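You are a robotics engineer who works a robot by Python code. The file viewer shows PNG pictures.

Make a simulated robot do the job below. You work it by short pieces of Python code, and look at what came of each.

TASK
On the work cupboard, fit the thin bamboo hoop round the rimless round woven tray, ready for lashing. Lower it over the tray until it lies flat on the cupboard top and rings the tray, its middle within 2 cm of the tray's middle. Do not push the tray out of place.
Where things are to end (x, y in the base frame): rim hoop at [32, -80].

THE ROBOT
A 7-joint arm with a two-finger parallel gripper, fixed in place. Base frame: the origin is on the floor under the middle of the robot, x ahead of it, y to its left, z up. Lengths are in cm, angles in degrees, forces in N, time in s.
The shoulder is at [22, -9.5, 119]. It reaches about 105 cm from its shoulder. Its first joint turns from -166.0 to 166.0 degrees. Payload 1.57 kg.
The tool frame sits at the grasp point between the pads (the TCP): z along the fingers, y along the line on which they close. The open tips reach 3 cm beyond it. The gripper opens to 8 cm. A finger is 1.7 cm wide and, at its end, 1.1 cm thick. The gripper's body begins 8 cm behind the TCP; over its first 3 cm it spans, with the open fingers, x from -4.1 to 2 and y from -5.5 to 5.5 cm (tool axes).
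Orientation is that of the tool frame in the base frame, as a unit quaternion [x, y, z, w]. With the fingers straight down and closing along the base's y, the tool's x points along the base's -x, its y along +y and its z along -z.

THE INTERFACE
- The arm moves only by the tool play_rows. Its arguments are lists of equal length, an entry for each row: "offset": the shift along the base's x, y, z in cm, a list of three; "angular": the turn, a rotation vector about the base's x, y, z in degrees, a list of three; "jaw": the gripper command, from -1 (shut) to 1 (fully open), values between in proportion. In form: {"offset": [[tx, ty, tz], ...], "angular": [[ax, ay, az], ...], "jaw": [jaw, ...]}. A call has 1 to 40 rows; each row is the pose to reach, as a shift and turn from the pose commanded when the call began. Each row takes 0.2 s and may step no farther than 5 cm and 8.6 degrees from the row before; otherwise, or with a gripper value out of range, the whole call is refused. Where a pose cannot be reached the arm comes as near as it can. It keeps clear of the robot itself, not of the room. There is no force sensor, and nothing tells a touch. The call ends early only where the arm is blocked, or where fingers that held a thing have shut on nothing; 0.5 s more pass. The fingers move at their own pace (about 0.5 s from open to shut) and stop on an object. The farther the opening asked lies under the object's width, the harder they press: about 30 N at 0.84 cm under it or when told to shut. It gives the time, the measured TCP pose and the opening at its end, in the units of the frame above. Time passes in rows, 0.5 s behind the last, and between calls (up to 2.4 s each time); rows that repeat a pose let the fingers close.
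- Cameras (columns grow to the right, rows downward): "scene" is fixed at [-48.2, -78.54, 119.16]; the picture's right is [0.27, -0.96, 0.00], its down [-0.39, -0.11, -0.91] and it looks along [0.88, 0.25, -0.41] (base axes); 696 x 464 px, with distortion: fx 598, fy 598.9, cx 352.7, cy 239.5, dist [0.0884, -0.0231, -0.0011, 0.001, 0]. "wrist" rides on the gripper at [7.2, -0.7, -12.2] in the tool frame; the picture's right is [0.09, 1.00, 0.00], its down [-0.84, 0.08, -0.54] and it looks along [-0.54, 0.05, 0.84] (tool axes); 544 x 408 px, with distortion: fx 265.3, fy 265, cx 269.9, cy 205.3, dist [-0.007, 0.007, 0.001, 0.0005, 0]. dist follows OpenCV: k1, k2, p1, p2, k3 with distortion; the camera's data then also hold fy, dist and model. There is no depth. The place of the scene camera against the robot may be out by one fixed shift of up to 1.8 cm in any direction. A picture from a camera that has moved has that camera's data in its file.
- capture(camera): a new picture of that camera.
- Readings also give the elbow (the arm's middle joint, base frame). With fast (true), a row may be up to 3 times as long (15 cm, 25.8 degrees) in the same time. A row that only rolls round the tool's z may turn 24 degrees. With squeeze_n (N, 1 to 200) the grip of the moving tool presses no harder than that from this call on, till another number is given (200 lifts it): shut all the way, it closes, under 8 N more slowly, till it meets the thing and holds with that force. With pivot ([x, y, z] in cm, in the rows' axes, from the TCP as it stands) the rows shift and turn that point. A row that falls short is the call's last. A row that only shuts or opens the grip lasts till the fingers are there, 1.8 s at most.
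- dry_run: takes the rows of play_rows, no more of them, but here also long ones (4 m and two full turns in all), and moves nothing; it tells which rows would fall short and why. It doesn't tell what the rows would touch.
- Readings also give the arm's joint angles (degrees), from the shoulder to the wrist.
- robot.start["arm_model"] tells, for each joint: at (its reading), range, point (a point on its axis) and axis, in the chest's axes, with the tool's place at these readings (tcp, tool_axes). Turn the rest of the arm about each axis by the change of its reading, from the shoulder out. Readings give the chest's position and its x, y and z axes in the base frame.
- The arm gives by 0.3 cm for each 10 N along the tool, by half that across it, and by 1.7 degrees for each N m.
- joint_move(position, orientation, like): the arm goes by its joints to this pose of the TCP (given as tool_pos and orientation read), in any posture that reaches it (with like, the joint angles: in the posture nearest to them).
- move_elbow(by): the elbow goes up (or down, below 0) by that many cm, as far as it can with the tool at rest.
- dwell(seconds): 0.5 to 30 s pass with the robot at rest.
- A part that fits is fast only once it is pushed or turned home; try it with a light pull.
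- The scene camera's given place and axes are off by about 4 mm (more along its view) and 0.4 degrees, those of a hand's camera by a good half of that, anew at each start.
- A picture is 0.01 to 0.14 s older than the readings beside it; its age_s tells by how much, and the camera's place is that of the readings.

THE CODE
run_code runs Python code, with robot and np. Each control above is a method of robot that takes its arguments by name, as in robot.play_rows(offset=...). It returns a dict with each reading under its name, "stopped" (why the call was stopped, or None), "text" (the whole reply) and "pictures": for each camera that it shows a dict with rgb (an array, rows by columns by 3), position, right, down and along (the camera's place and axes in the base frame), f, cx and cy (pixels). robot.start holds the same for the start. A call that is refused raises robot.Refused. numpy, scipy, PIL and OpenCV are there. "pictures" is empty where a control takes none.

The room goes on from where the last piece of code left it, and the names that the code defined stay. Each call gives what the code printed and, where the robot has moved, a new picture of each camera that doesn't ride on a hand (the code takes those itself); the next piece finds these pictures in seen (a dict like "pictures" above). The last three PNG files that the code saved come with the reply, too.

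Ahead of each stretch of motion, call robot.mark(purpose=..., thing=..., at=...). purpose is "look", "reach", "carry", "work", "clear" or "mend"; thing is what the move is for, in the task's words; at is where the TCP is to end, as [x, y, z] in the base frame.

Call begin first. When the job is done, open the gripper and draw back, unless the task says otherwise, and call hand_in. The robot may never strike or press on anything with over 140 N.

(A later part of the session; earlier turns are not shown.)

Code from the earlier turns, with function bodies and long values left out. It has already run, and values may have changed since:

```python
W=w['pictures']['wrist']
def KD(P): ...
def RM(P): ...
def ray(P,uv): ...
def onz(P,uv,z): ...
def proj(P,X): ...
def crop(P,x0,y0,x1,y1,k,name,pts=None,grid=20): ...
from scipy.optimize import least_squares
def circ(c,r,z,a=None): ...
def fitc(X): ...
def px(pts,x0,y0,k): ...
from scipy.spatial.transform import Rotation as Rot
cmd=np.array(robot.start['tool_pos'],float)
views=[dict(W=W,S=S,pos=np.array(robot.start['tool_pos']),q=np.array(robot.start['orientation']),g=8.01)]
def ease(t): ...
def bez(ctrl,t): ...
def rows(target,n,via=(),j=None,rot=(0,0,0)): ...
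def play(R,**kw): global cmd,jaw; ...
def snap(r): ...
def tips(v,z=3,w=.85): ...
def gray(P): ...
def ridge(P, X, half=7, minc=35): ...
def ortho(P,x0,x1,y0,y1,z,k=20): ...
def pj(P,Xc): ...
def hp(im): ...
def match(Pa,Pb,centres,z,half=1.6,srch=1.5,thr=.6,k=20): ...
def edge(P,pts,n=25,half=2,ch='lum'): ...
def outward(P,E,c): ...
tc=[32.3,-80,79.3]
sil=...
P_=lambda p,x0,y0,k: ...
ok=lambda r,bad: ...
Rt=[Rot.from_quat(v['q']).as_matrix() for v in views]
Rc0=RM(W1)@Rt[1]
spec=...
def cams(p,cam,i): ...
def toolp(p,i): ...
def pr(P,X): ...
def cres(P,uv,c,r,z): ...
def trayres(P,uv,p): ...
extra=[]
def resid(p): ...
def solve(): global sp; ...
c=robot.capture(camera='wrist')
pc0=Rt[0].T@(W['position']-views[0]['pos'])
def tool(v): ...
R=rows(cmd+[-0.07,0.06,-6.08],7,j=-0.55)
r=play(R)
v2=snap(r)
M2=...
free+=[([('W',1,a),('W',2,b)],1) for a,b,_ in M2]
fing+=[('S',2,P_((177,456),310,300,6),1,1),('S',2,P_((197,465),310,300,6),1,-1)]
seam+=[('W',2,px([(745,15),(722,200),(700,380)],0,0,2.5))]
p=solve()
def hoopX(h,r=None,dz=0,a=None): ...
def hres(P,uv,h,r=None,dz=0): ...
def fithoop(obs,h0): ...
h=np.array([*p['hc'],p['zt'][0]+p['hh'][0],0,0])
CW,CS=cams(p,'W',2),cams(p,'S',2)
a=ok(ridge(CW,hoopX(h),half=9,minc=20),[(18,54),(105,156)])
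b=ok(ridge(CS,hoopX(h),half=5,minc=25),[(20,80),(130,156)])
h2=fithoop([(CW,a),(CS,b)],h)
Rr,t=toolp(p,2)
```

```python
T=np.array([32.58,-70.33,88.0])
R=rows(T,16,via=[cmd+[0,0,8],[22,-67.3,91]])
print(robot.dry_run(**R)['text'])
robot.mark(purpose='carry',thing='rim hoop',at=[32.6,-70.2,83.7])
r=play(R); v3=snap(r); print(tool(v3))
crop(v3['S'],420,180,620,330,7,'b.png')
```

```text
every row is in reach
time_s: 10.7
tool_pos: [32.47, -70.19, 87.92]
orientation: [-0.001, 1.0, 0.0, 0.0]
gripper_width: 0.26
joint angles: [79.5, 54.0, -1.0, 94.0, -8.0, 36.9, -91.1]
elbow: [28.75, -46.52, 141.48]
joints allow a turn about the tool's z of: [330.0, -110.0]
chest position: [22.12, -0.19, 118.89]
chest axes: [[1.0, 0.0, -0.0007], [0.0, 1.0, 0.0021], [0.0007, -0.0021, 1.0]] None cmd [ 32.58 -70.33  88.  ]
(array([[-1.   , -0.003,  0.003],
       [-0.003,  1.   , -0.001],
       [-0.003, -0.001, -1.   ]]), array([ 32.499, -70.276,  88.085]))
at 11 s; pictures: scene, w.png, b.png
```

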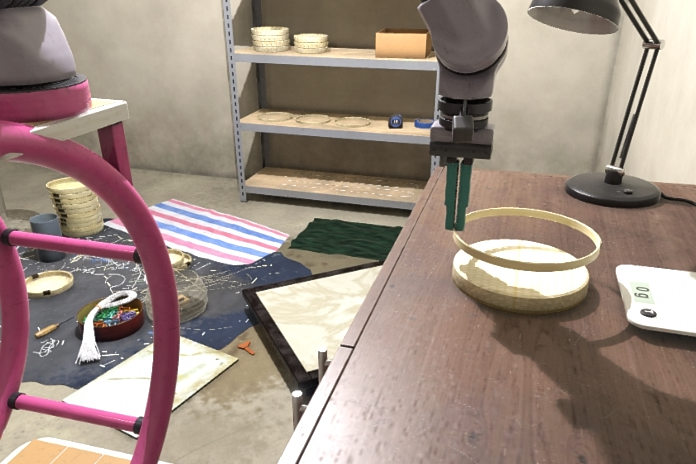

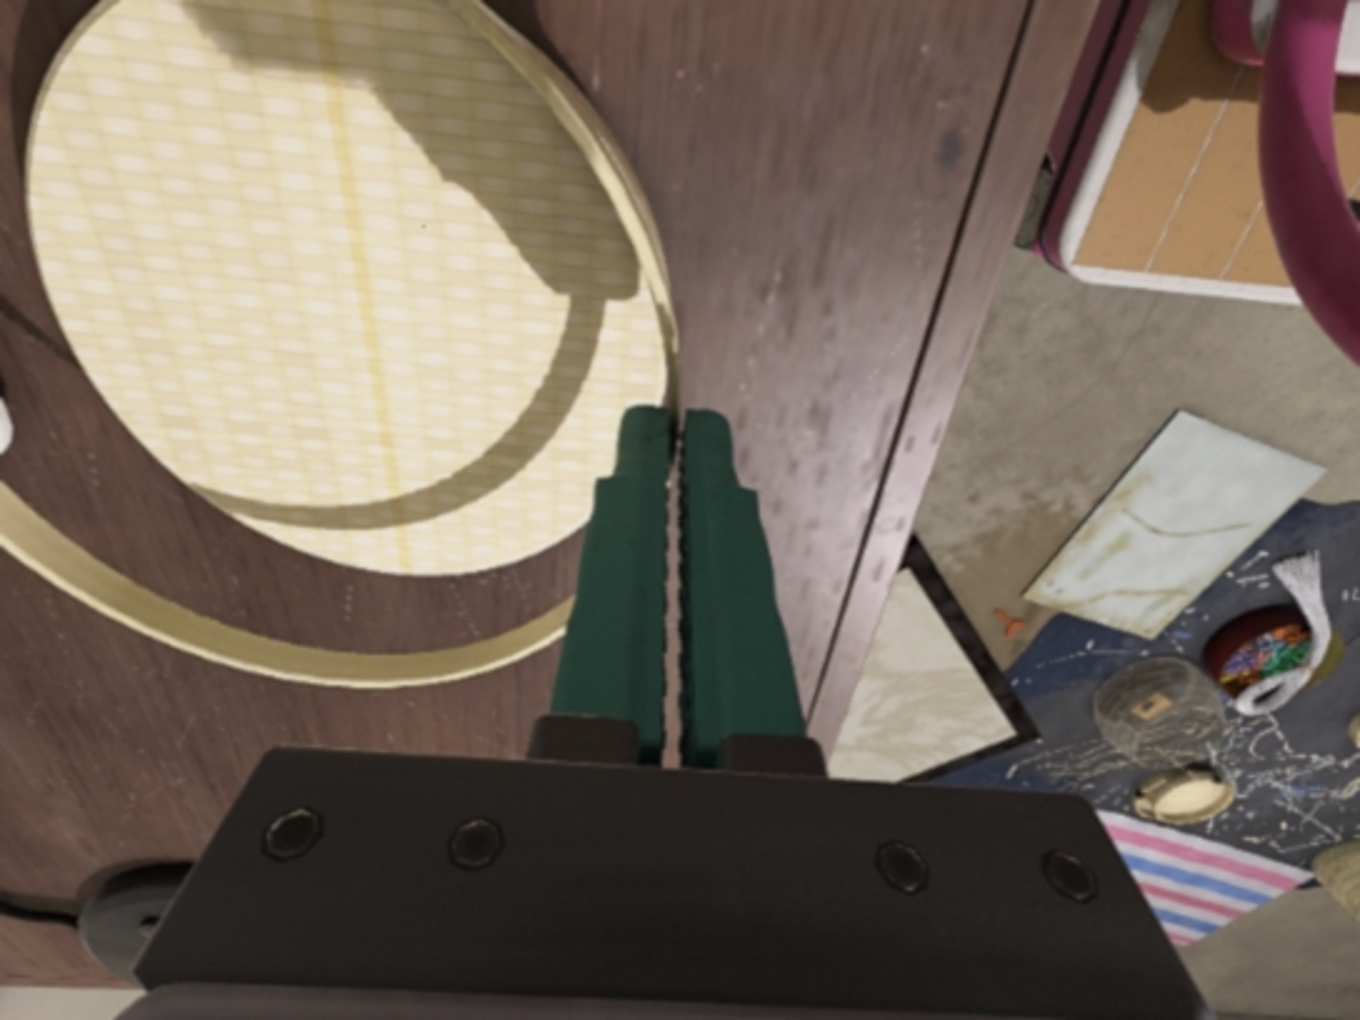

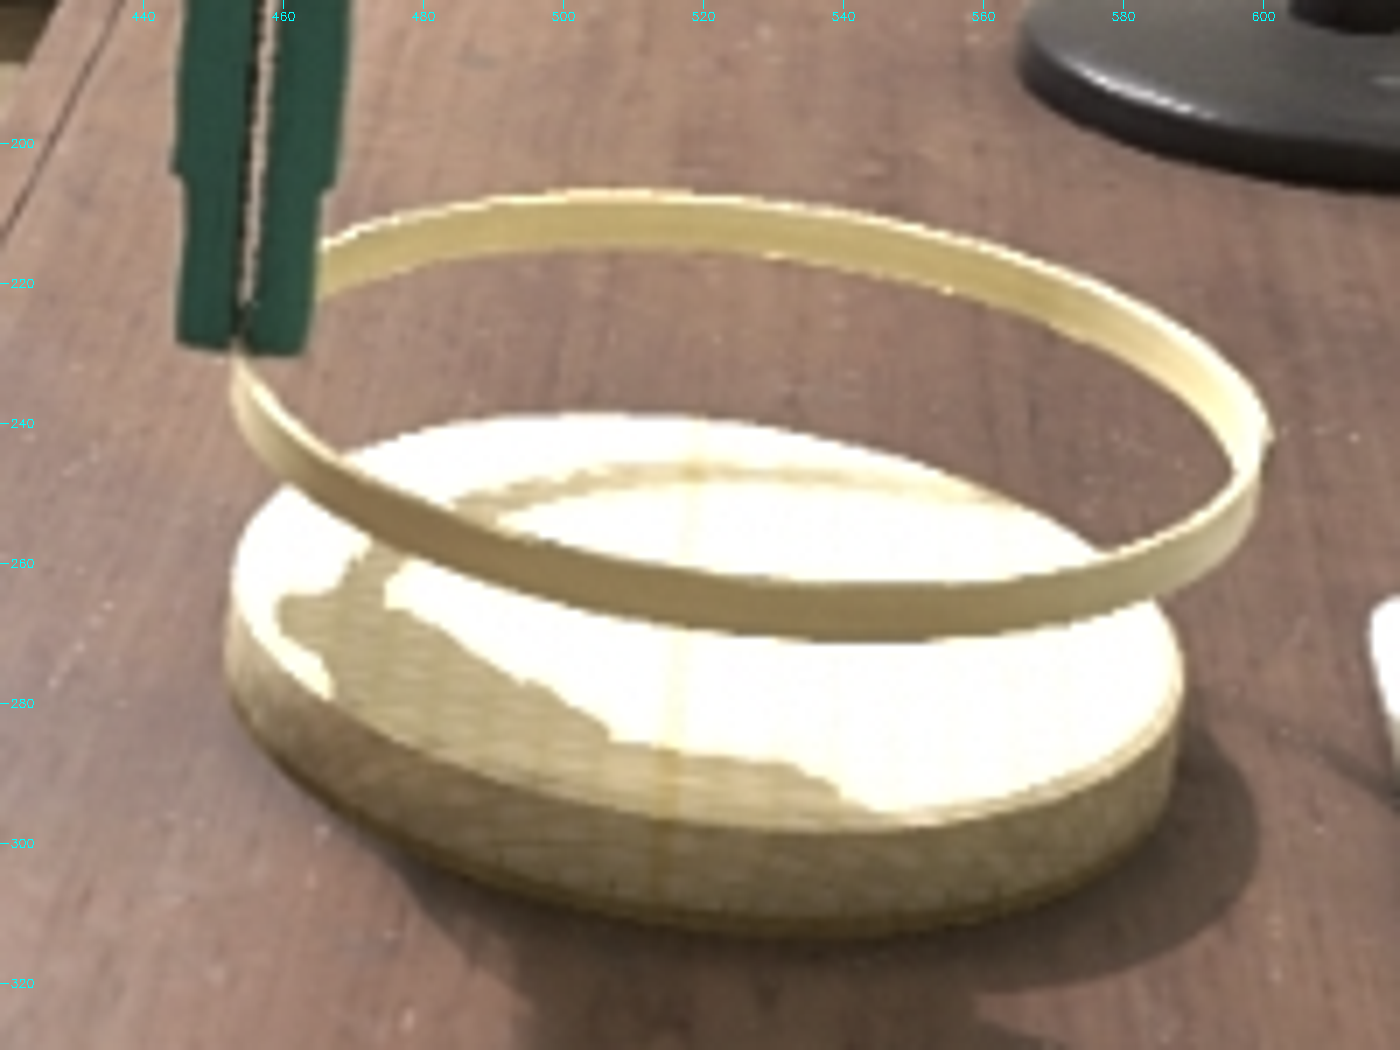

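```python
W3,S3=v3['W'],v3['S']; zt=p['zt'][0]
cs=[(x,y) for x in np.arange(27,50,2.) for y in (-63.8,-65.5,-67.5) if not(x>34 and y<-67)]
M3=match(cams(p,'W',0),cams(p,'W',3),[c for c in cs if c[0]>32]+[(46,-81),(45.5,-83),(46,-79)],zt,half=1.3,srch=.7,thr=.6)
M4=match(cams(p,'S',3),cams(p,'W',3),cs,zt,half=1.3,srch=.7,thr=.65)
for m in M3+M4: print(np.array(m[2]))
print(len(M3))
E1=outward(W3,edge(W3,px([(75,8),(42,80),(26,180),(40,275),(85,375),(150,455),(180,480)],0,0,2.5),24,half=3),tc)
E2=outward(W3,edge(W3,px([(260,535),(340,565),(430,576),(510,563),(580,530)],0,0,2.5),14,half=3),tc)
E3=outward(W3,edge(W3,px([(490,5),(560,70),(620,150),(655,230)],0,0,2.5),12,half=2),tc)
C3=cams(p,'W',3)
for E in (E1,E2,E3): print(trayres(C3,E[:,:2],p))
crop(W3,0,0,300,290,4,'a.png',[(np.r_[E1,E2,E3][:,:2],(255,0,0))])
crop(W3,330,150,544,320,6,'b.png')
crop(W3,160,0,310,190,6,'c.png')
```

```text
[ 33.   -67.5    0.12   0.16   0.78]
[ 46.   -79.     0.2    0.09   0.63]
[ 27.   -63.8   -0.08   0.09   0.92]
[ 27.   -65.5   -0.11   0.07   0.68]
[ 27.   -67.5   -0.07   0.05   0.86]
[ 29.   -63.8    0.03   0.1    0.65]
[ 29.   -65.5   -0.08   0.07   0.66]
[ 29.   -67.5   -0.03   0.04   0.76]
[ 31.   -65.5   -0.06   0.13   0.73]
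[ 31.   -67.5   -0.01   0.07   0.78]
[ 33.   -67.5    0.01   0.05   0.7 ]
[ 39.   -63.8    0.     0.11   0.66]
2
[3.266 1.665 1.281 1.327 1.483 1.507 1.547 1.742 1.526 1.247 1.587 1.445 1.411 1.577 1.737 1.691 1.832 1.866 1.784 1.752 1.914 1.78  1.812 1.782]
[1.684 1.721 1.768 1.635 1.507 1.569 1.509 1.411 1.483 1.285 1.271 1.19  1.079 0.958]
[ 2.457  1.01   0.926  0.877  0.727  0.736  0.466 -2.115 -2.155  0.22   0.596  0.656]
at 11 s; pictures: a.png, b.png, c.png
```

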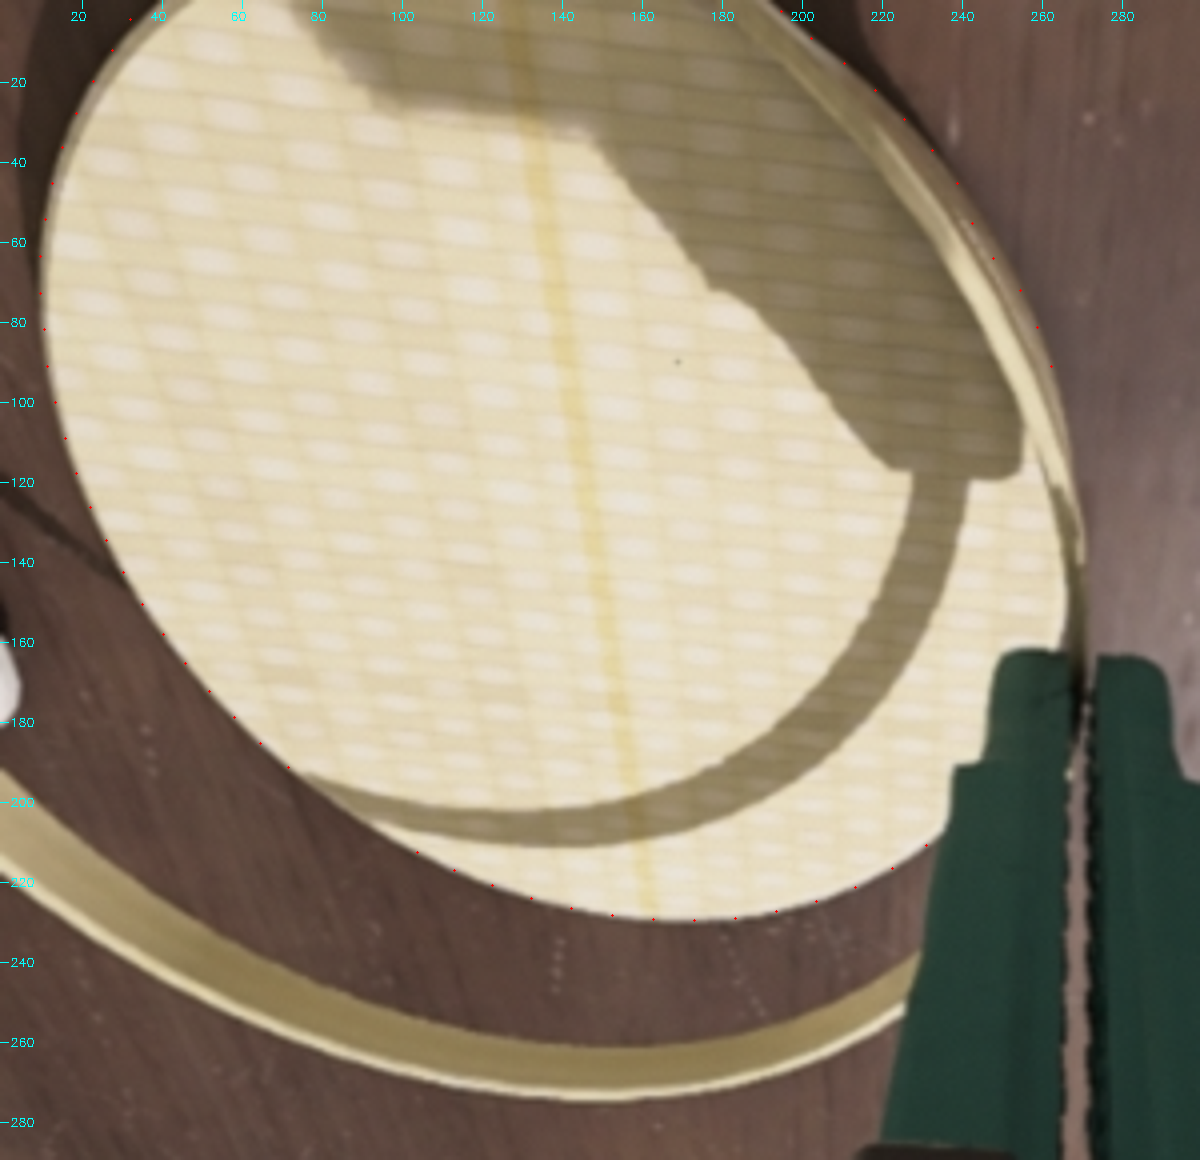

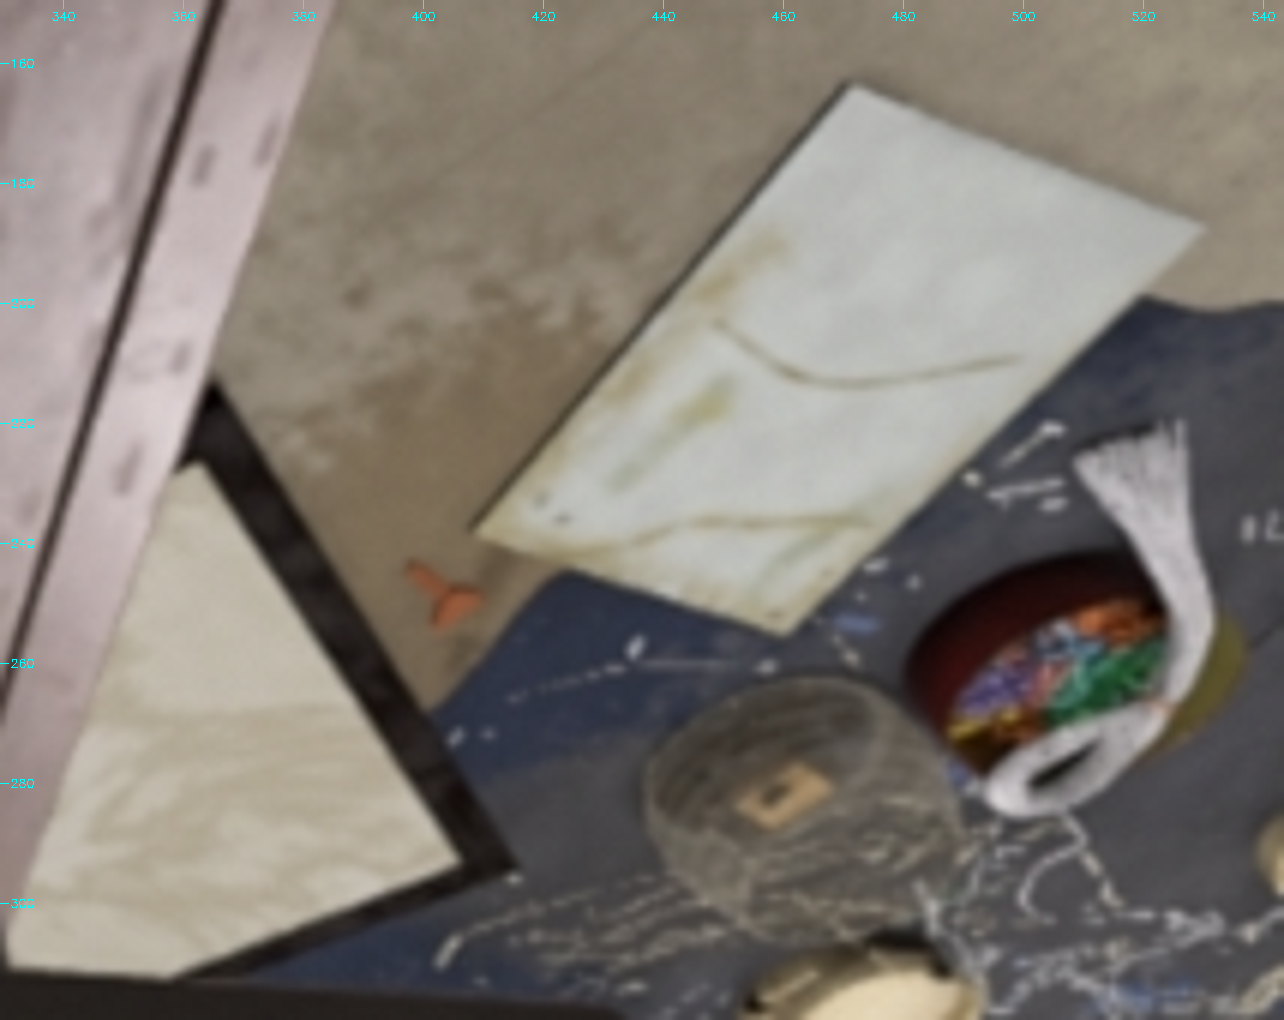

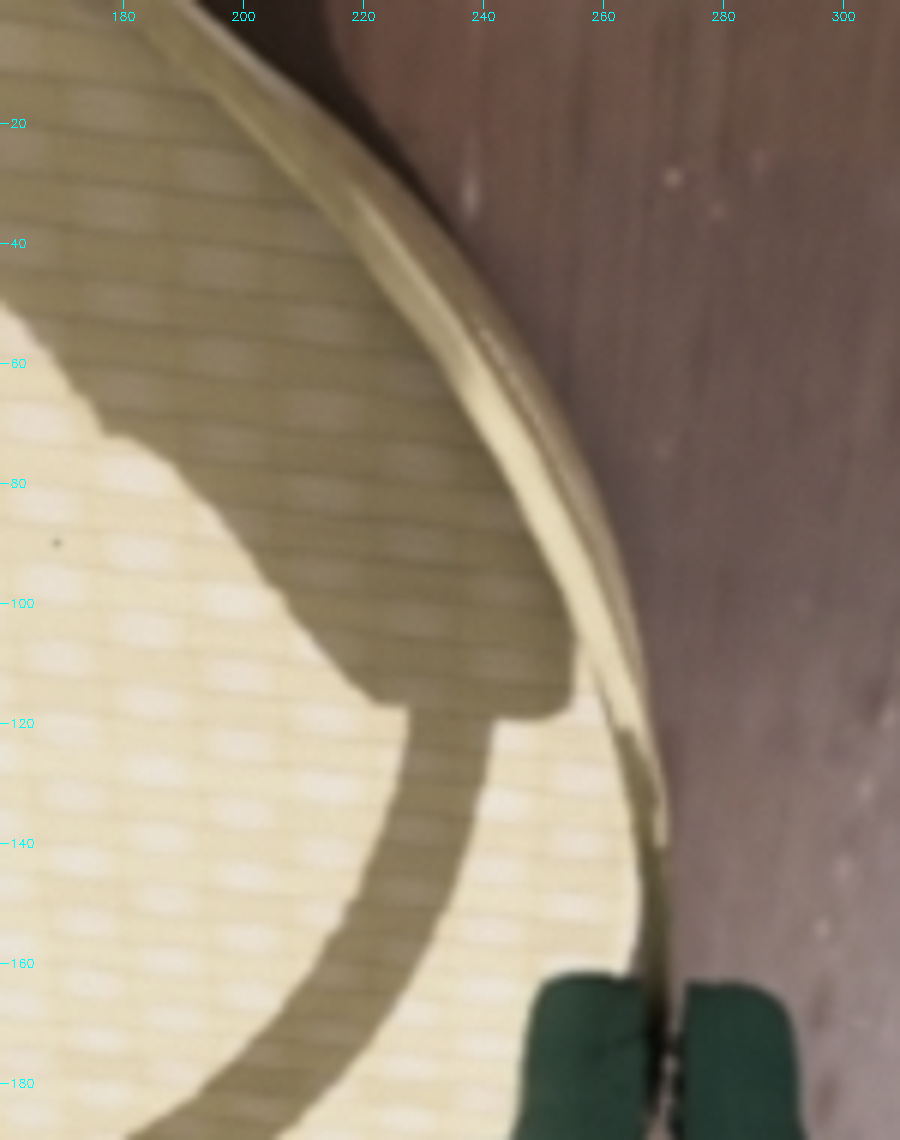

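```python
free+=[([('W',0,a_),('W',3,b_)],1) for a_,b_,_ in M3]+[([('S',3,a_),('W',3,b_)],1) for a_,b_,_ in M4[::2]]
for n,q in {2:(204,459),3:(1207,227),4:(472,534),5:(785,638),6:(636,647),7:(876,566),8:(562,518)}.items(): free[n][0].append(('W',3,P_(q,330,150,6)))
free+=[([('S',0,P_((1027,210),50,250,5)),('W',3,P_((464,861),330,150,6))],0)]
sil+=[('W',3,E1[1:],1,.4),('W',3,E2,1,.4),('W',3,E3[[1,2,3,4,5,6,9,10,11]],0,.5)]
fing+=[('S',3,P_((234,350),420,180,7),1,1),('S',3,P_((249,354),420,180,7),1,-1)]
seam+=[('W',3,px([(213,15),(150,240),(90,430),(15,665)],330,150,6))]
hA,hB=a,b
hS3=px([(340,241),(420,211),(520,196),(620,191),(720,196),(850,211),(960,240),(1060,277),(1150,325),(1215,505),(1170,535),(1120,556),(262,392),(300,433),(330,455)],420,180,7)
hS3bi=edge(S3,px([(330,295),(420,266),(520,251),(620,247),(720,252),(850,268),(960,295),(1060,332),(1150,380)],420,180,7),12,half=1.5)[:,:2]
hS3bo=edge(S3,px([(410,555),(500,587),(600,613),(720,634),(850,643),(960,639),(1060,623),(1130,604)],420,180,7),12,half=1.5)[:,:2]
hS3to=edge(S3,px([(560,544),(620,558),(720,574),(850,583),(960,581),(1060,568)],420,180,7),10,half=1.5)[:,:2]
hW3bi=edge(W3,px([(15,778),(150,885),(300,972),(450,1028),(620,1046),(780,1022),(900,962)],0,0,4),16)[:,:2]
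hW3to=edge(W3,px([(15,880),(150,970),(300,1043),(450,1087),(620,1101),(780,1072),(890,1020)],0,0,4),16)[:,:2]
spec['ih']=([.27,-9.52,2.41,0,0],3.); spec['sag']=([0,0,0],.15); spec['b2']=([.2],.2)
def held(p,i):
    R,t=toolp(p,i); ih=p['ih']; Q=Rot.from_rotvec(np.radians(p['sag']*(i>2))).as_matrix(); g=np.array([0,0,2.7])
    c=t+R@(g+Q@(ih[:3]-g)); n=R@Q@Rot.from_rotvec(np.radians([ih[3],ih[4],0])).apply([0,0,-1]); return c,n
def cres3(P,uv,c,n,r):
    def f(uv):
        d=ray(P,uv); X=P['position']+d*(((c-P['position'])@n)/(d@n))[:,None]; return np.linalg.norm(X-c,axis=1)-r
    a=f(uv); return a/np.hypot(f(uv+[1,0])-a,f(uv+[0,1])-a)
HO=[('W',2,hA[::2],0,0,0,.5),('S',2,hB[::2],0,0,0,.5),('S',3,hS3,0,0,0,.6),('S',3,hS3bi,-1,1,-1,.5),('S',3,hS3bo,1,1,-1,.5),('S',3,hS3to,1,0,1,.5),('W',3,hW3bi,-1,1,-1,.5),('W',3,hW3to,1,0,1,.5)]
def eh(p,cam):
    o=[]
    for c_,i,uv,side,bot,bs,sg in HO:
        c,n=held(p,i); o.append((cres3(cam(c_,i),uv,c-n*bot*p['hh'][0],n,p['hr'][0]+side*p['ht'][0]/2)-bs*p['b2'][0])/sg)
    return np.concatenate(o)
extra[:]=[eh]
def solve(p0=None):
    global sp,last
    sp=dict(spec)
    for i in range(len(views)): sp[f'vp{i}']=([0,0,0],.08); sp[f'vr{i}']=([0,0,0],.13)
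    for n,(ob,fl) in enumerate(free):
        A=np.zeros((3,3)); b=np.zeros(3)
        for c,i,uv in ob:
            P=views[i][c]; d=ray(P,uv)[0]; Q=np.eye(3)-np.outer(d,d); A+=Q; b+=Q@P['position']
        sp[f'X{n}']=(onz(views[ob[0][1]][ob[0][0]],ob[0][2],78)[0,:2] if fl else np.linalg.solve(A,b),100)
    ks=list(sp); ix=np.cumsum([0]+[len(sp[k][0]) for k in ks]); un=lambda x:{k:x[a:b] for k,a,b in zip(ks,ix[:-1],ix[1:])}
    r=least_squares(lambda x:np.concatenate(list(resid(un(x)).values())),np.concatenate([np.array((p0 or {}).get(k,sp[k][0]),float) for k in ks]),loss='soft_l1',f_scale=2,x_scale='jac',max_nfev=8)
    p=un(r.x); cov=np.linalg.inv(r.jac.T@r.jac); sd=un(np.sqrt(np.diag(cov))); last=(r.x,cov,un)
    for k in ks:
        if k[0]!='X': print(k,p[k],'+-',sd[k])
    print({k:round(float(np.sqrt((v**2).mean())),2) for k,v in resid(p).items()}); return p
def report(i):
    def f(p):
        c,n=held(p,i); R,t=toolp(p,i); top=p['zt'][0]+p['th'][0]
        return np.r_[c[:2]-p['tc'],c[2]-p['hh'][0]-top,np.degrees(n[:2]),t[2]-p['fz'][0]-top,p['hr']-p['ht']/2-p['tr'],t]
    x,cov,un=last; sm=np.array([f(un(s)) for s in np.random.multivariate_normal(x,cov,200)])
    print('dx dy gapz tiltx tilty tipgap clearance tcp\n',f(p),'\n',sm.std(0))
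p=solve(p); report(3)
```

```text
sp [ 0.583  0.552 -0.361] +- [0.172 0.158 0.164]
sr [0.233 0.143 0.196] +- [0.066 0.113 0.073]
wp [ 0.299 -0.136  0.002] +- [0.05  0.037 0.101]
wr [ 0.226 -0.008  0.116] +- [0.101 0.105 0.116]
zt [77.881] +- [0.11]
hc [  4.153 -71.645] +- [0.073 0.062]
hr [9.476] +- [0.025]
hh [1.173] +- [0.015]
ht [0.275] +- [0.023]
tc [ 32.375 -79.689] +- [0.085 0.072]
tr [9.169] +- [0.033]
th [2.657] +- [0.053]
tb [0.252] +- [0.045]
bias [0.226] +- [0.184]
fz [2.997] +- [0.09]
fw [0.789] +- [0.027]
fg [0.077] +- [0.02]
seam [-61.662  -0.306] +- [0.068 0.225]
ih [ 0.27  -9.522  2.412 -0.018  0.011] +- [0.051 0.033 0.1   0.137 0.119]
sag [-0.005  0.01   0.003] +- [0.079 0.105 0.117]
b2 [0.171] +- [0.077]
vp0 [ 0.004 -0.008 -0.009] +- [0.066 0.063 0.057]
vr0 [-0.025 -0.024  0.017] +- [0.083 0.107 0.086]
vp1 [ 0.058 -0.037  0.026] +- [0.058 0.053 0.047]
vr1 [-0.029 -0.071  0.044] +- [0.077 0.092 0.079]
vp2 [-0.057  0.049 -0.017] +- [0.058 0.053 0.05 ]
vr2 [ 0.058  0.035 -0.045] +- [0.103 0.1   0.095]
vp3 [-0.004  0.009 -0.027] +- [0.058 0.055 0.048]
vr3 [ 0.039  0.045 -0.024] +- [0.081 0.089 0.094]
{'prior': 0.29, 'free': 1.8, 'fing': 0.51, 'seam': 1.04, 'hoop': 0.32, 'hoopb': 0.51, 'tray': 0.96, 'e0': 0.63}
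dx dy gapz tiltx tilty tipgap clearance tcp
 [ -0.121  -0.102   3.941  -0.105   0.017   4.523   0.169  32.495 -70.266  88.058] 
 [0.035 0.024 0.05  0.099 0.115 0.072 0.026 0.052 0.057 0.047]
at 11 s; pictures: none, as the robot has not moved
```

```python
def refine(p,it=5,show=True):
    global last
    x,cov,un=last; F=lambda x:np.concatenate(list(resid(un(x)).values()))
    for _ in range(it):
        f=F(x); J=np.array([(F(x+e*2e-3)-f)/2e-3 for e in np.eye(len(x))]).T
        w=(1+(f/2)**2)**-.25; Jw=J*w[:,None]; dx=-np.linalg.lstsq(Jw,f*w,rcond=None)[0]; x=x+dx; print(round((f*f*w*w).sum(),1),np.abs(dx).max().round(3))
    cov=np.linalg.inv(Jw.T@Jw); last=(x,cov,un); p=un(x); sd=un(np.sqrt(np.diag(cov)))
    for k in p:
        if k[0]!='X' and show: print(k,p[k],'+-',sd[k])
    print({k:round(float(np.sqrt((v**2).mean())),2) for k,v in resid(p).items()}); return p
p=refine(p); report(3); print(resid(p)['tray'].round(1)); print(resid(p)['e0'].round(1))
```

```text
365.3 3.225
126.4 0.157
125.1 0.022
125.1 0.006
125.1 0.002
sp [ 0.742  0.624 -0.398] +- [0.165 0.152 0.159]
sr [0.251 0.131 0.183] +- [0.062 0.11  0.07 ]
wp [ 0.231 -0.131  0.034] +- [0.048 0.036 0.1  ]
wr [ 0.086 -0.006  0.108] +- [0.095 0.101 0.111]
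zt [77.952] +- [0.109]
hc [  4.148 -71.605] +- [0.07 0.06]
hr [9.446] +- [0.024]
hh [1.168] +- [0.015]
ht [0.263] +- [0.022]
tc [ 32.36  -79.625] +- [0.082 0.069]
tr [9.159] +- [0.029]
th [2.578] +- [0.048]
tb [0.225] +- [0.038]
bias [0.039] +- [0.174]
fz [2.987] +- [0.09]
fw [0.784] +- [0.026]
fg [0.065] +- [0.019]
seam [-61.669  -0.206] +- [0.066 0.216]
ih [ 0.265 -9.496  2.412 -0.18   0.139] +- [0.049 0.032 0.099 0.133 0.117]
sag [0.101 0.06  0.005] +- [0.078 0.104 0.115]
b2 [0.045] +- [0.075]
vp0 [ 0.005 -0.012 -0.028] +- [0.065 0.062 0.057]
vr0 [-0.026 -0.02   0.008] +- [0.081 0.105 0.084]
vp1 [ 0.043 -0.023  0.08 ] +- [0.055 0.051 0.047]
vr1 [-0.04  -0.154  0.069] +- [0.076 0.09  0.077]
vp2 [-0.069  0.056  0.053] +- [0.055 0.052 0.05 ]
vr2 [ 0.056 -0.022 -0.051] +- [0.101 0.098 0.094]
vp3 [ 0.012 -0.012 -0.102] +- [0.057 0.054 0.049]
vr3 [0.03  0.144 0.005] +- [0.078 0.086 0.088]
{'prior': 0.36, 'free': 0.26, 'fing': 0.46, 'seam': 0.45, 'hoop': 0.32, 'hoopb': 0.52, 'tray': 0.61, 'e0': 0.44}
dx dy gapz tiltx tilty tipgap clearance tcp
 [ -0.084  -0.16    3.899   0.172  -0.03    4.466   0.155  32.511 -70.287  87.983] 
 [0.034 0.02  0.044 0.091 0.118 0.064 0.024 0.063 0.054 0.051]
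[ 0.3 -0.5 -0.2  0.  -0.4 -0.6 -0.5  0.1  0.2 -0.1 -0.2  0.1  0.   0.2  0.1  0.6  0.3 -0.  -0.1  0.4  0.3  0.1  0.2  0.   0.  -0.1  0.   0.3 -0.3 -0.6  0.3
 -0.5 -1.1 -1.5 -1.6 -1.4 -1.1 -0.6 -0.   0.5  0.7  1.2  1.2  0.4 -1.3 -0.7 -0.2  0.2  0.9  0.3  0.9  0.7  0.4  0.4  0.2  0.3 -0.1 -0.1 -0.1 -0.   0.2 -0.1
  0.1  0.2 -0.  -0.1 -0.1 -0.1 -0.8 -1.4 -1.   0.  -0.2  0.   0.   0.4  0.3  0.5  0.4  0.7  1.2  1.3  1.6  1.8  1.6  1.4  1.1  0.7  0.4  0.4  0.5 -0.6 -0.5
 -0.2 -0.2 -0.1  0.4 -0.2 -0.9 -0.1 -0.4 -0.5 -0.1  0.3  0.2  0.5  0.6  0.4  0.3  0.7  0.4  0.5  0.4  0.2  0.3  0.4  0.1 -0.2  0.  -0.1 -0.3 -0.1 -0.5 -0.5
 -0.6 -0.7 -0.9  0.9  0.7  0.6  0.3  0.3 -0.3 -0.9 -0.2 -0.1]
[ 0.2  0.2  0.4 -0.2  0.4  0.1  0.1  0.4  0.   0.7  0.3  0.3 -1.4  0.  -0.5 -0.3  0.2 -0.1  0.5 -0.2 -0.2 -0.  -0.3  0.   0.1 -0.1 -0.1  0.1 -0.4 -0.  -0.2
 -0.   0.1 -0.1  0.2  0.1  0.1 -0.1 -0.1  0.3  0.1  0.6 -0.2  0.5  0.4  0.4 -0.1  0.1 -0.4  0.3 -0.5 -0.3 -0.1  0.1 -0.3 -0.2 -0.   0.  -0.1  0.3  0.   0.5
  0.4  0.3 -0.1  0.  -0.   0.1  0.  -0.2 -0.1 -0.1  0.  -0.   0.2  0.1 -0.6  0.8  0.8  1.   0.7  1.  -0.2 -1.4 -2.7 -0.5  0.3  1.   0.5  0.8  0.9  0.1 -0.4
 -0.  -0.4 -0.5  0.2 -0.1 -0.8 -0.4  0.2 -0.5  0.1  0.1 -0.3 -0.2  0.1 -0.1  0.1  0.3  0.2 -0.1 -0.1 -0.  -0.5 -0.7 -0.2 -0.3 -0.2 -0.2 -0.5 -0.9 -0.3  0.7
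  0.2 -0.1  0.4  0.2  0.2  0.8 -0.  -0.3  0.2  0.  -0.2  0.5  0.4  0.1  0.  -0.3 -0.3  0.1 -0.2  0.1  0.1  0.1  0.1  0.1 -0.1  0.1 -0.1  0.1 -0.7 -0.2 -0.2
 -0.  -0.2]
at 11 s; pictures: none, as the robot has not moved
```

```python
robot.mark(purpose='carry',thing='rim hoop',at=[32.6,-70.1,83.6])
r=play(rows(cmd+[0.08,0.16,-3.65],6)); v4=snap(r); print(tool(v4))
crop(v4['S'],420,200,620,330,7,'b.png')
```

```text
time_s: 12.2
tool_pos: [32.61, -70.14, 84.31]
orientation: [-0.001, 1.0, 0.0, 0.0]
gripper_width: 0.26
joint angles: [79.6, 57.7, -0.8, 93.2, -7.2, 33.6, -89.9]
elbow: [28.97, -47.76, 138.81]
joints allow a turn about the tool's z of: [330.0, -110.0]
chest position: [22.12, -0.19, 118.89]
chest axes: [[1.0, 0.0, -0.0007], [0.0, 1.0, 0.0021], [0.0007, -0.0021, 1.0]] None cmd [ 32.66 -70.17  84.35]
(array([[-1.   , -0.003,  0.001],
       [-0.003,  1.   , -0.003],
       [-0.001, -0.003, -1.   ]]), array([ 32.729, -70.124,  84.423]))
at 12 s; pictures: scene, w.png, b.png
```

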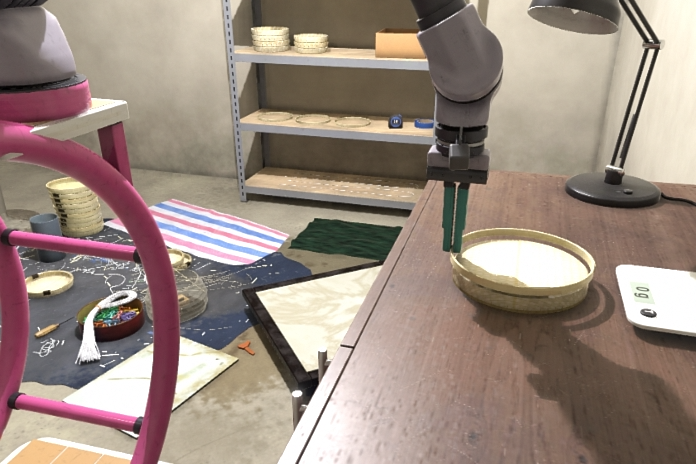

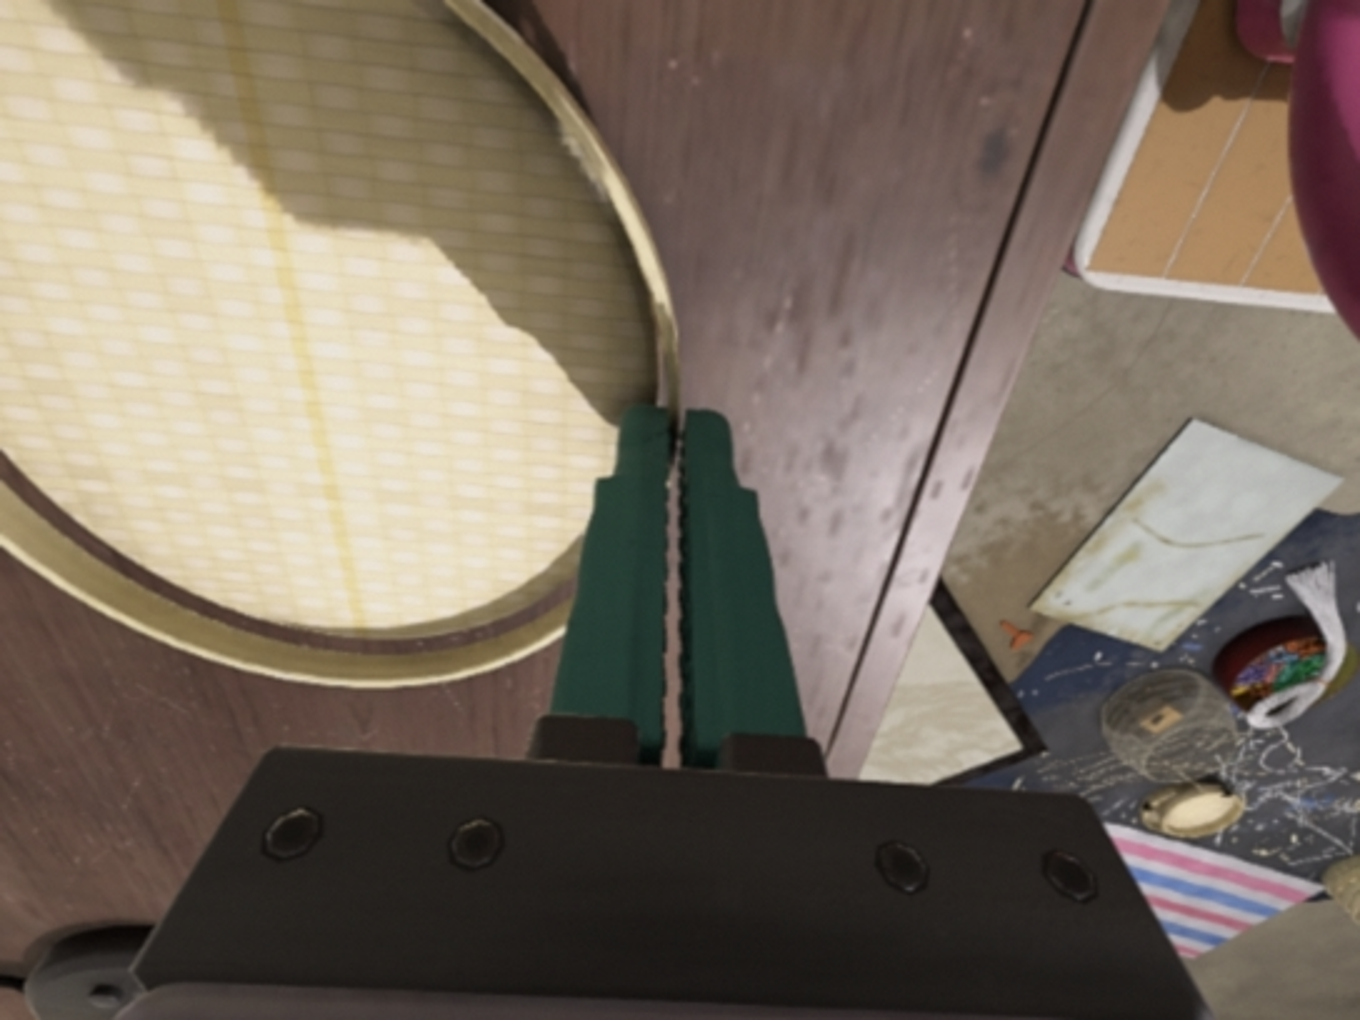

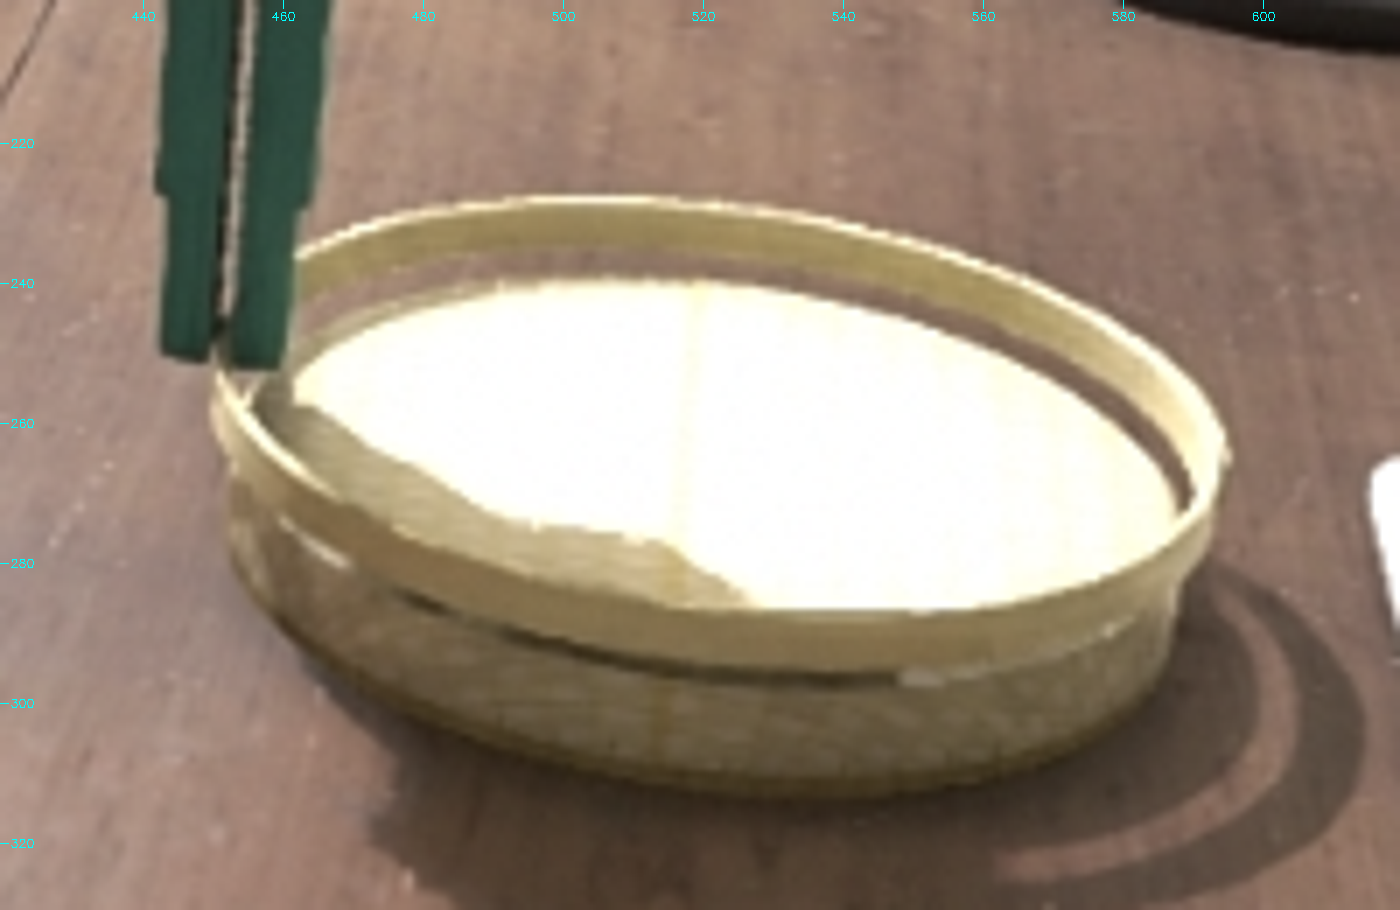

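```python
W4,S4=v4['W'],v4['S']; zt=p['zt'][0]; top=zt+p['th'][0]
M5=match(cams(p,'W',3),cams(p,'W',4),[(26,-69.5),(26,-64),(28,-63.8),(31,-67),(33,-67.3),(36,-65),(39,-64.5),(42,-64.5)],zt,half=1.2,srch=.6,thr=.7)
M6=match(cams(p,'W',3),cams(p,'W',4),[(33,-80),(35,-80),(31,-81),(30,-83),(34,-83),(34,-77),(25.5,-76),(27,-74.5)],top,half=1.1,srch=.3,thr=.75)
for m in M5+M6: print(np.array(m[2]))
free+=[([('W',3,a_),('W',4,b_)],1) for a_,b_,_ in M5]
A6=np.array([m[0] for m in M6]); B6=np.array([m[1] for m in M6])
extra.append(lambda p,cam:((pr(cam('W',4),onz(cam('W',3),A6,p['zt'][0]+p['th'][0]))-B6)/.4).ravel())
sil+=[('W',4,edge(W4,px([(10,460),(80,524),(160,577),(240,612)],0,0,2.5),12),1,.4)]
HO+=[('W',4,edge(W4,hW3to[::3],12)[:,:2],1,0,1,.5),('W',4,edge(W4,hW3bi[::3],12,half=1.2)[:,:2],-1,1,-1,.5),
 ('S',4,px([(320,247),(420,215),(520,201),(620,199),(720,206),(850,227),(960,257),(1060,298),(1140,347),(245,415),(290,465)],420,200,7),0,0,0,.6),
 ('S',4,edge(S4,px([(320,291),(420,259),(520,246),(620,245),(720,252),(850,275),(960,308),(1060,353),(1140,410)],420,200,7),14,half=1.5)[:,:2],-1,1,-1,.5),
 ('S',4,edge(S4,px([(770,607),(850,611),(960,608),(1060,587),(1130,556)],420,200,7),10,half=1.5)[:,:2],1,0,1,.6)]
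fing+=[('S',4,P_((211,364),420,200,7),1,1),('S',4,P_((228,369),420,200,7),1,-1)]
import io,contextlib
with contextlib.redirect_stdout(io.StringIO()): p=solve(p)
p=refine(p,4); report(4)
```

```text
[ 26.   -69.5    0.11  -0.05   0.97]
[ 26.   -64.     0.11  -0.05   0.99]
[ 28.   -63.8    0.12  -0.05   0.98]
[ 31.   -67.     0.11  -0.05   0.99]
[ 36.   -65.     0.11  -0.06   0.97]
[ 39.   -64.5    0.06  -0.01   0.91]
[ 33.   -80.     0.12  -0.08   0.98]
[ 35.   -80.     0.13  -0.08   0.98]
[ 31.   -81.     0.11  -0.07   0.98]
[ 30.   -83.     0.12  -0.08   0.98]
[ 34.   -83.     0.13  -0.09   0.97]
[ 34.   -77.     0.12  -0.07   0.78]
190.2 0.633
167.0 0.077
166.9 0.008
166.9 0.001
sp [ 0.684  0.596 -0.335] +- [0.158 0.149 0.156]
sr [0.273 0.129 0.172] +- [0.06  0.104 0.069]
wp [ 0.243 -0.129  0.039] +- [0.046 0.034 0.099]
wr [ 0.131 -0.003  0.113] +- [0.09  0.097 0.108]
zt [77.919] +- [0.106]
hc [  4.164 -71.628] +- [0.067 0.057]
hr [9.457] +- [0.023]
hh [1.172] +- [0.013]
ht [0.271] +- [0.021]
tc [ 32.426 -79.664] +- [0.073 0.06 ]
tr [9.188] +- [0.028]
th [2.628] +- [0.046]
tb [0.249] +- [0.037]
bias [-0.225] +- [0.167]
fz [2.987] +- [0.09]
fw [0.785] +- [0.026]
fg [0.065] +- [0.018]
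seam [-61.677  -0.213] +- [0.065 0.208]
ih [ 0.268 -9.507  2.411 -0.245  0.14 ] +- [0.048 0.03  0.098 0.126 0.113]
sag [0.102 0.035 0.027] +- [0.075 0.1   0.111]
b2 [-0.053] +- [0.069]
vp0 [ 0.033 -0.015 -0.027] +- [0.062 0.059 0.054]
vr0 [-0.028 -0.054  0.025] +- [0.079 0.103 0.081]
vp1 [ 0.046 -0.034  0.068] +- [0.054 0.05  0.044]
vr1 [-0.057 -0.139  0.072] +- [0.073 0.085 0.075]
vp2 [-0.064  0.044  0.034] +- [0.054 0.05  0.046]
vr2 [ 0.041 -0.01  -0.046] +- [0.099 0.096 0.093]
vp3 [ 0.046 -0.035 -0.096] +- [0.048 0.045 0.042]
vr3 [ 0.006  0.137 -0.01 ] +- [0.071 0.079 0.075]
vp4 [-0.073  0.038  0.015] +- [0.048 0.046 0.043]
vr4 [ 0.041 -0.002 -0.009] +- [0.086 0.091 0.084]
{'prior': 0.37, 'free': 0.29, 'fing': 0.45, 'seam': 0.44, 'hoop': 0.32, 'hoopb': 0.51, 'tray': 0.6, 'e0': 0.57, 'e1': 0.32}
dx dy gapz tiltx tilty tipgap clearance tcp
 [ -0.013   0.067   0.344   0.095  -0.026   0.904   0.134  32.656 -70.085  84.437] 
 [0.028 0.02  0.038 0.108 0.11  0.054 0.021 0.049 0.041 0.042]
at 12 s; pictures: none, as the robot has not moved
```

```python
n=9; R=dict(offset=[],angular=[],jaw=[-1]*n)
for i in range(1,n+1):
    a=ease(min(1,i/2)); b=ease(min(1,i/6)); c=ease(max(0,(i-2)/7))
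    R['offset'].append([round(.015*a,3),round(-.08*a,3),round(-.68*b,3)]); R['angular'].append([round(6*c,3),0,0])
robot.mark(purpose='carry',thing='rim hoop',at=[32.65,-70.55,83.7])
r=play(R,pivot=[0,-0.14,-3.58]); v5=snap(r); print(tool(v5))
crop(v5['S'],420,200,620,330,7,'b.png')
```

```text
time_s: 14.1
tool_pos: [32.66, -70.53, 83.7]
orientation: [0.0, 0.999, 0.051, -0.001]
gripper_width: 0.26
joint angles: [80.3, 60.7, -0.3, 86.8, -9.6, 44.4, -93.4]
elbow: [28.59, -48.73, 136.69]
joints allow a turn about the tool's z of: [330.0, -100.0]
chest position: [22.13, -0.2, 118.89]
chest axes: [[1.0, 0.0001, -0.0007], [-0.0001, 1.0, 0.0022], [0.0007, -0.0022, 1.0]] None cmd [ 32.675 -70.25   83.67 ]
(array([[-1.   ,  0.002,  0.001],
       [ 0.002,  0.995,  0.102],
       [-0.   ,  0.102, -0.995]]), array([ 32.624, -70.496,  83.674]))
at 14 s; pictures: scene, w.png, b.png
```

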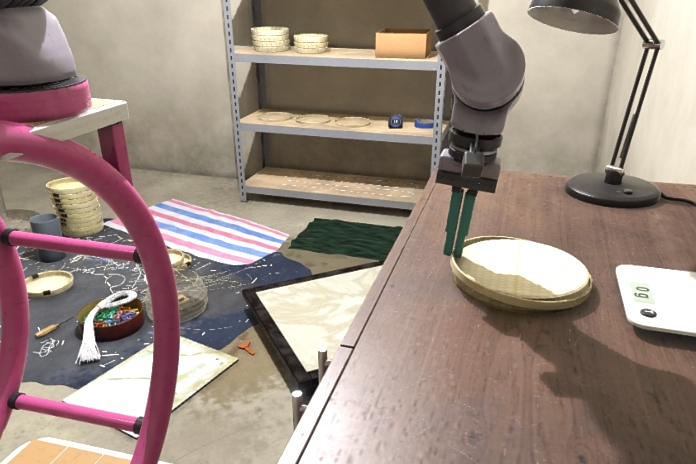

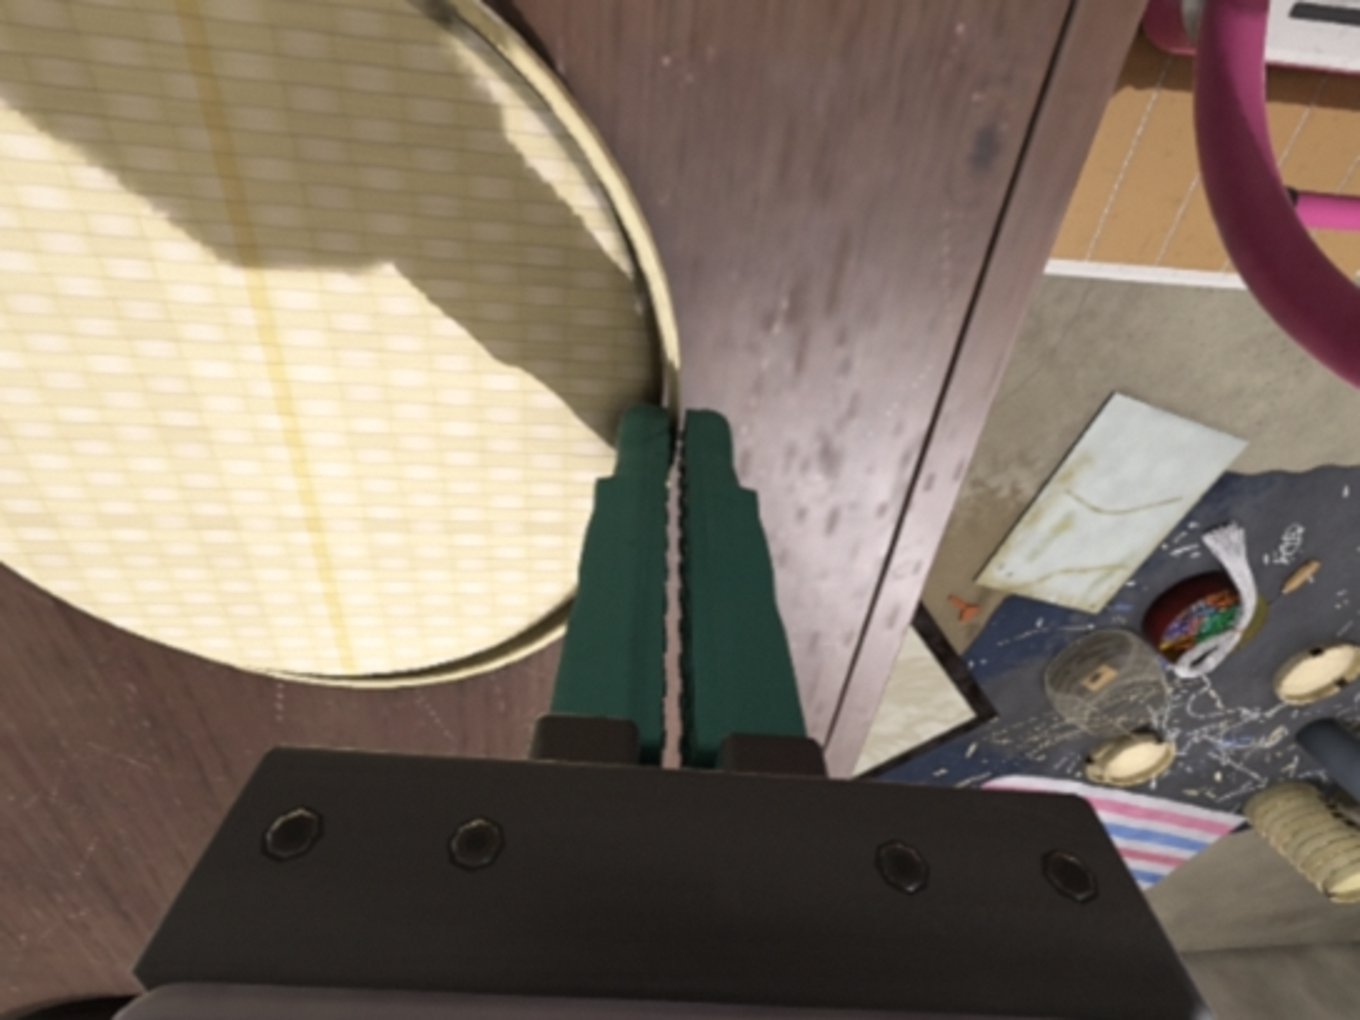

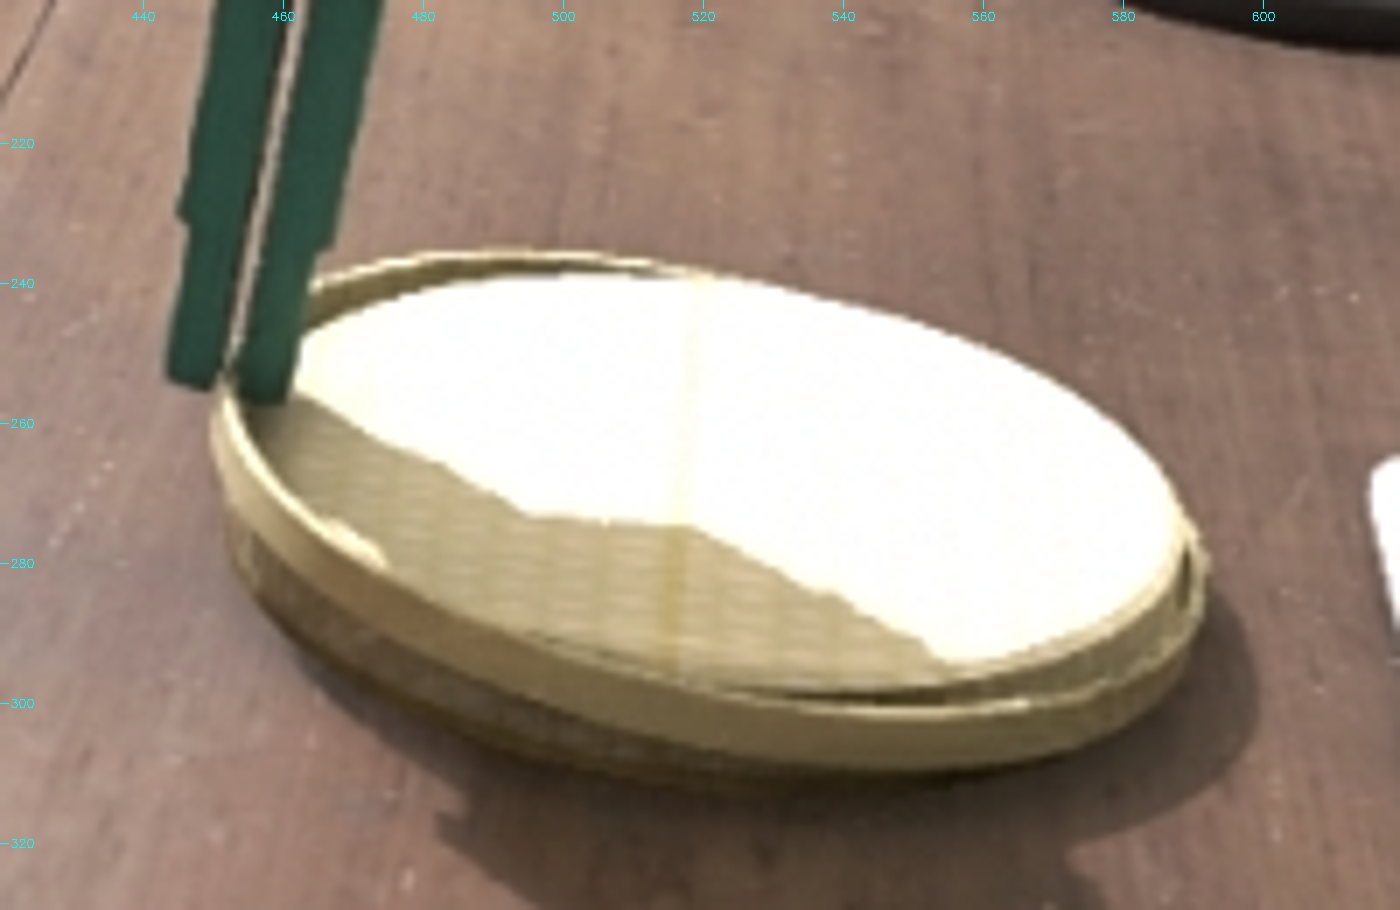

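```python
robot.mark(purpose='clear',thing='rim hoop',at=[32.65,-70.5,83.7])
r=play(dict(offset=[[0,0,0]],angular=[[0,0,0]],jaw=[-0.62])); v6=snap(r)
crop(v6['S'],420,200,620,330,7,'b.png')
```

```text
time_s: 15.1
tool_pos: [32.66, -70.51, 83.69]
orientation: [0.0, 0.999, 0.052, -0.002]
gripper_width: 1.47
joint angles: [80.2, 60.8, -0.4, 86.8, -9.7, 44.5, -93.4]
elbow: [28.85, -48.66, 136.4]
joints allow a turn about the tool's z of: [330.0, -100.0]
chest position: [22.12, -0.19, 118.89]
chest axes: [[1.0, 0.0, -0.0007], [0.0, 1.0, 0.002], [0.0007, -0.002, 1.0]] None cmd [ 32.675 -70.25   83.67 ]
at 15 s; pictures: scene, w.png, b.png
```

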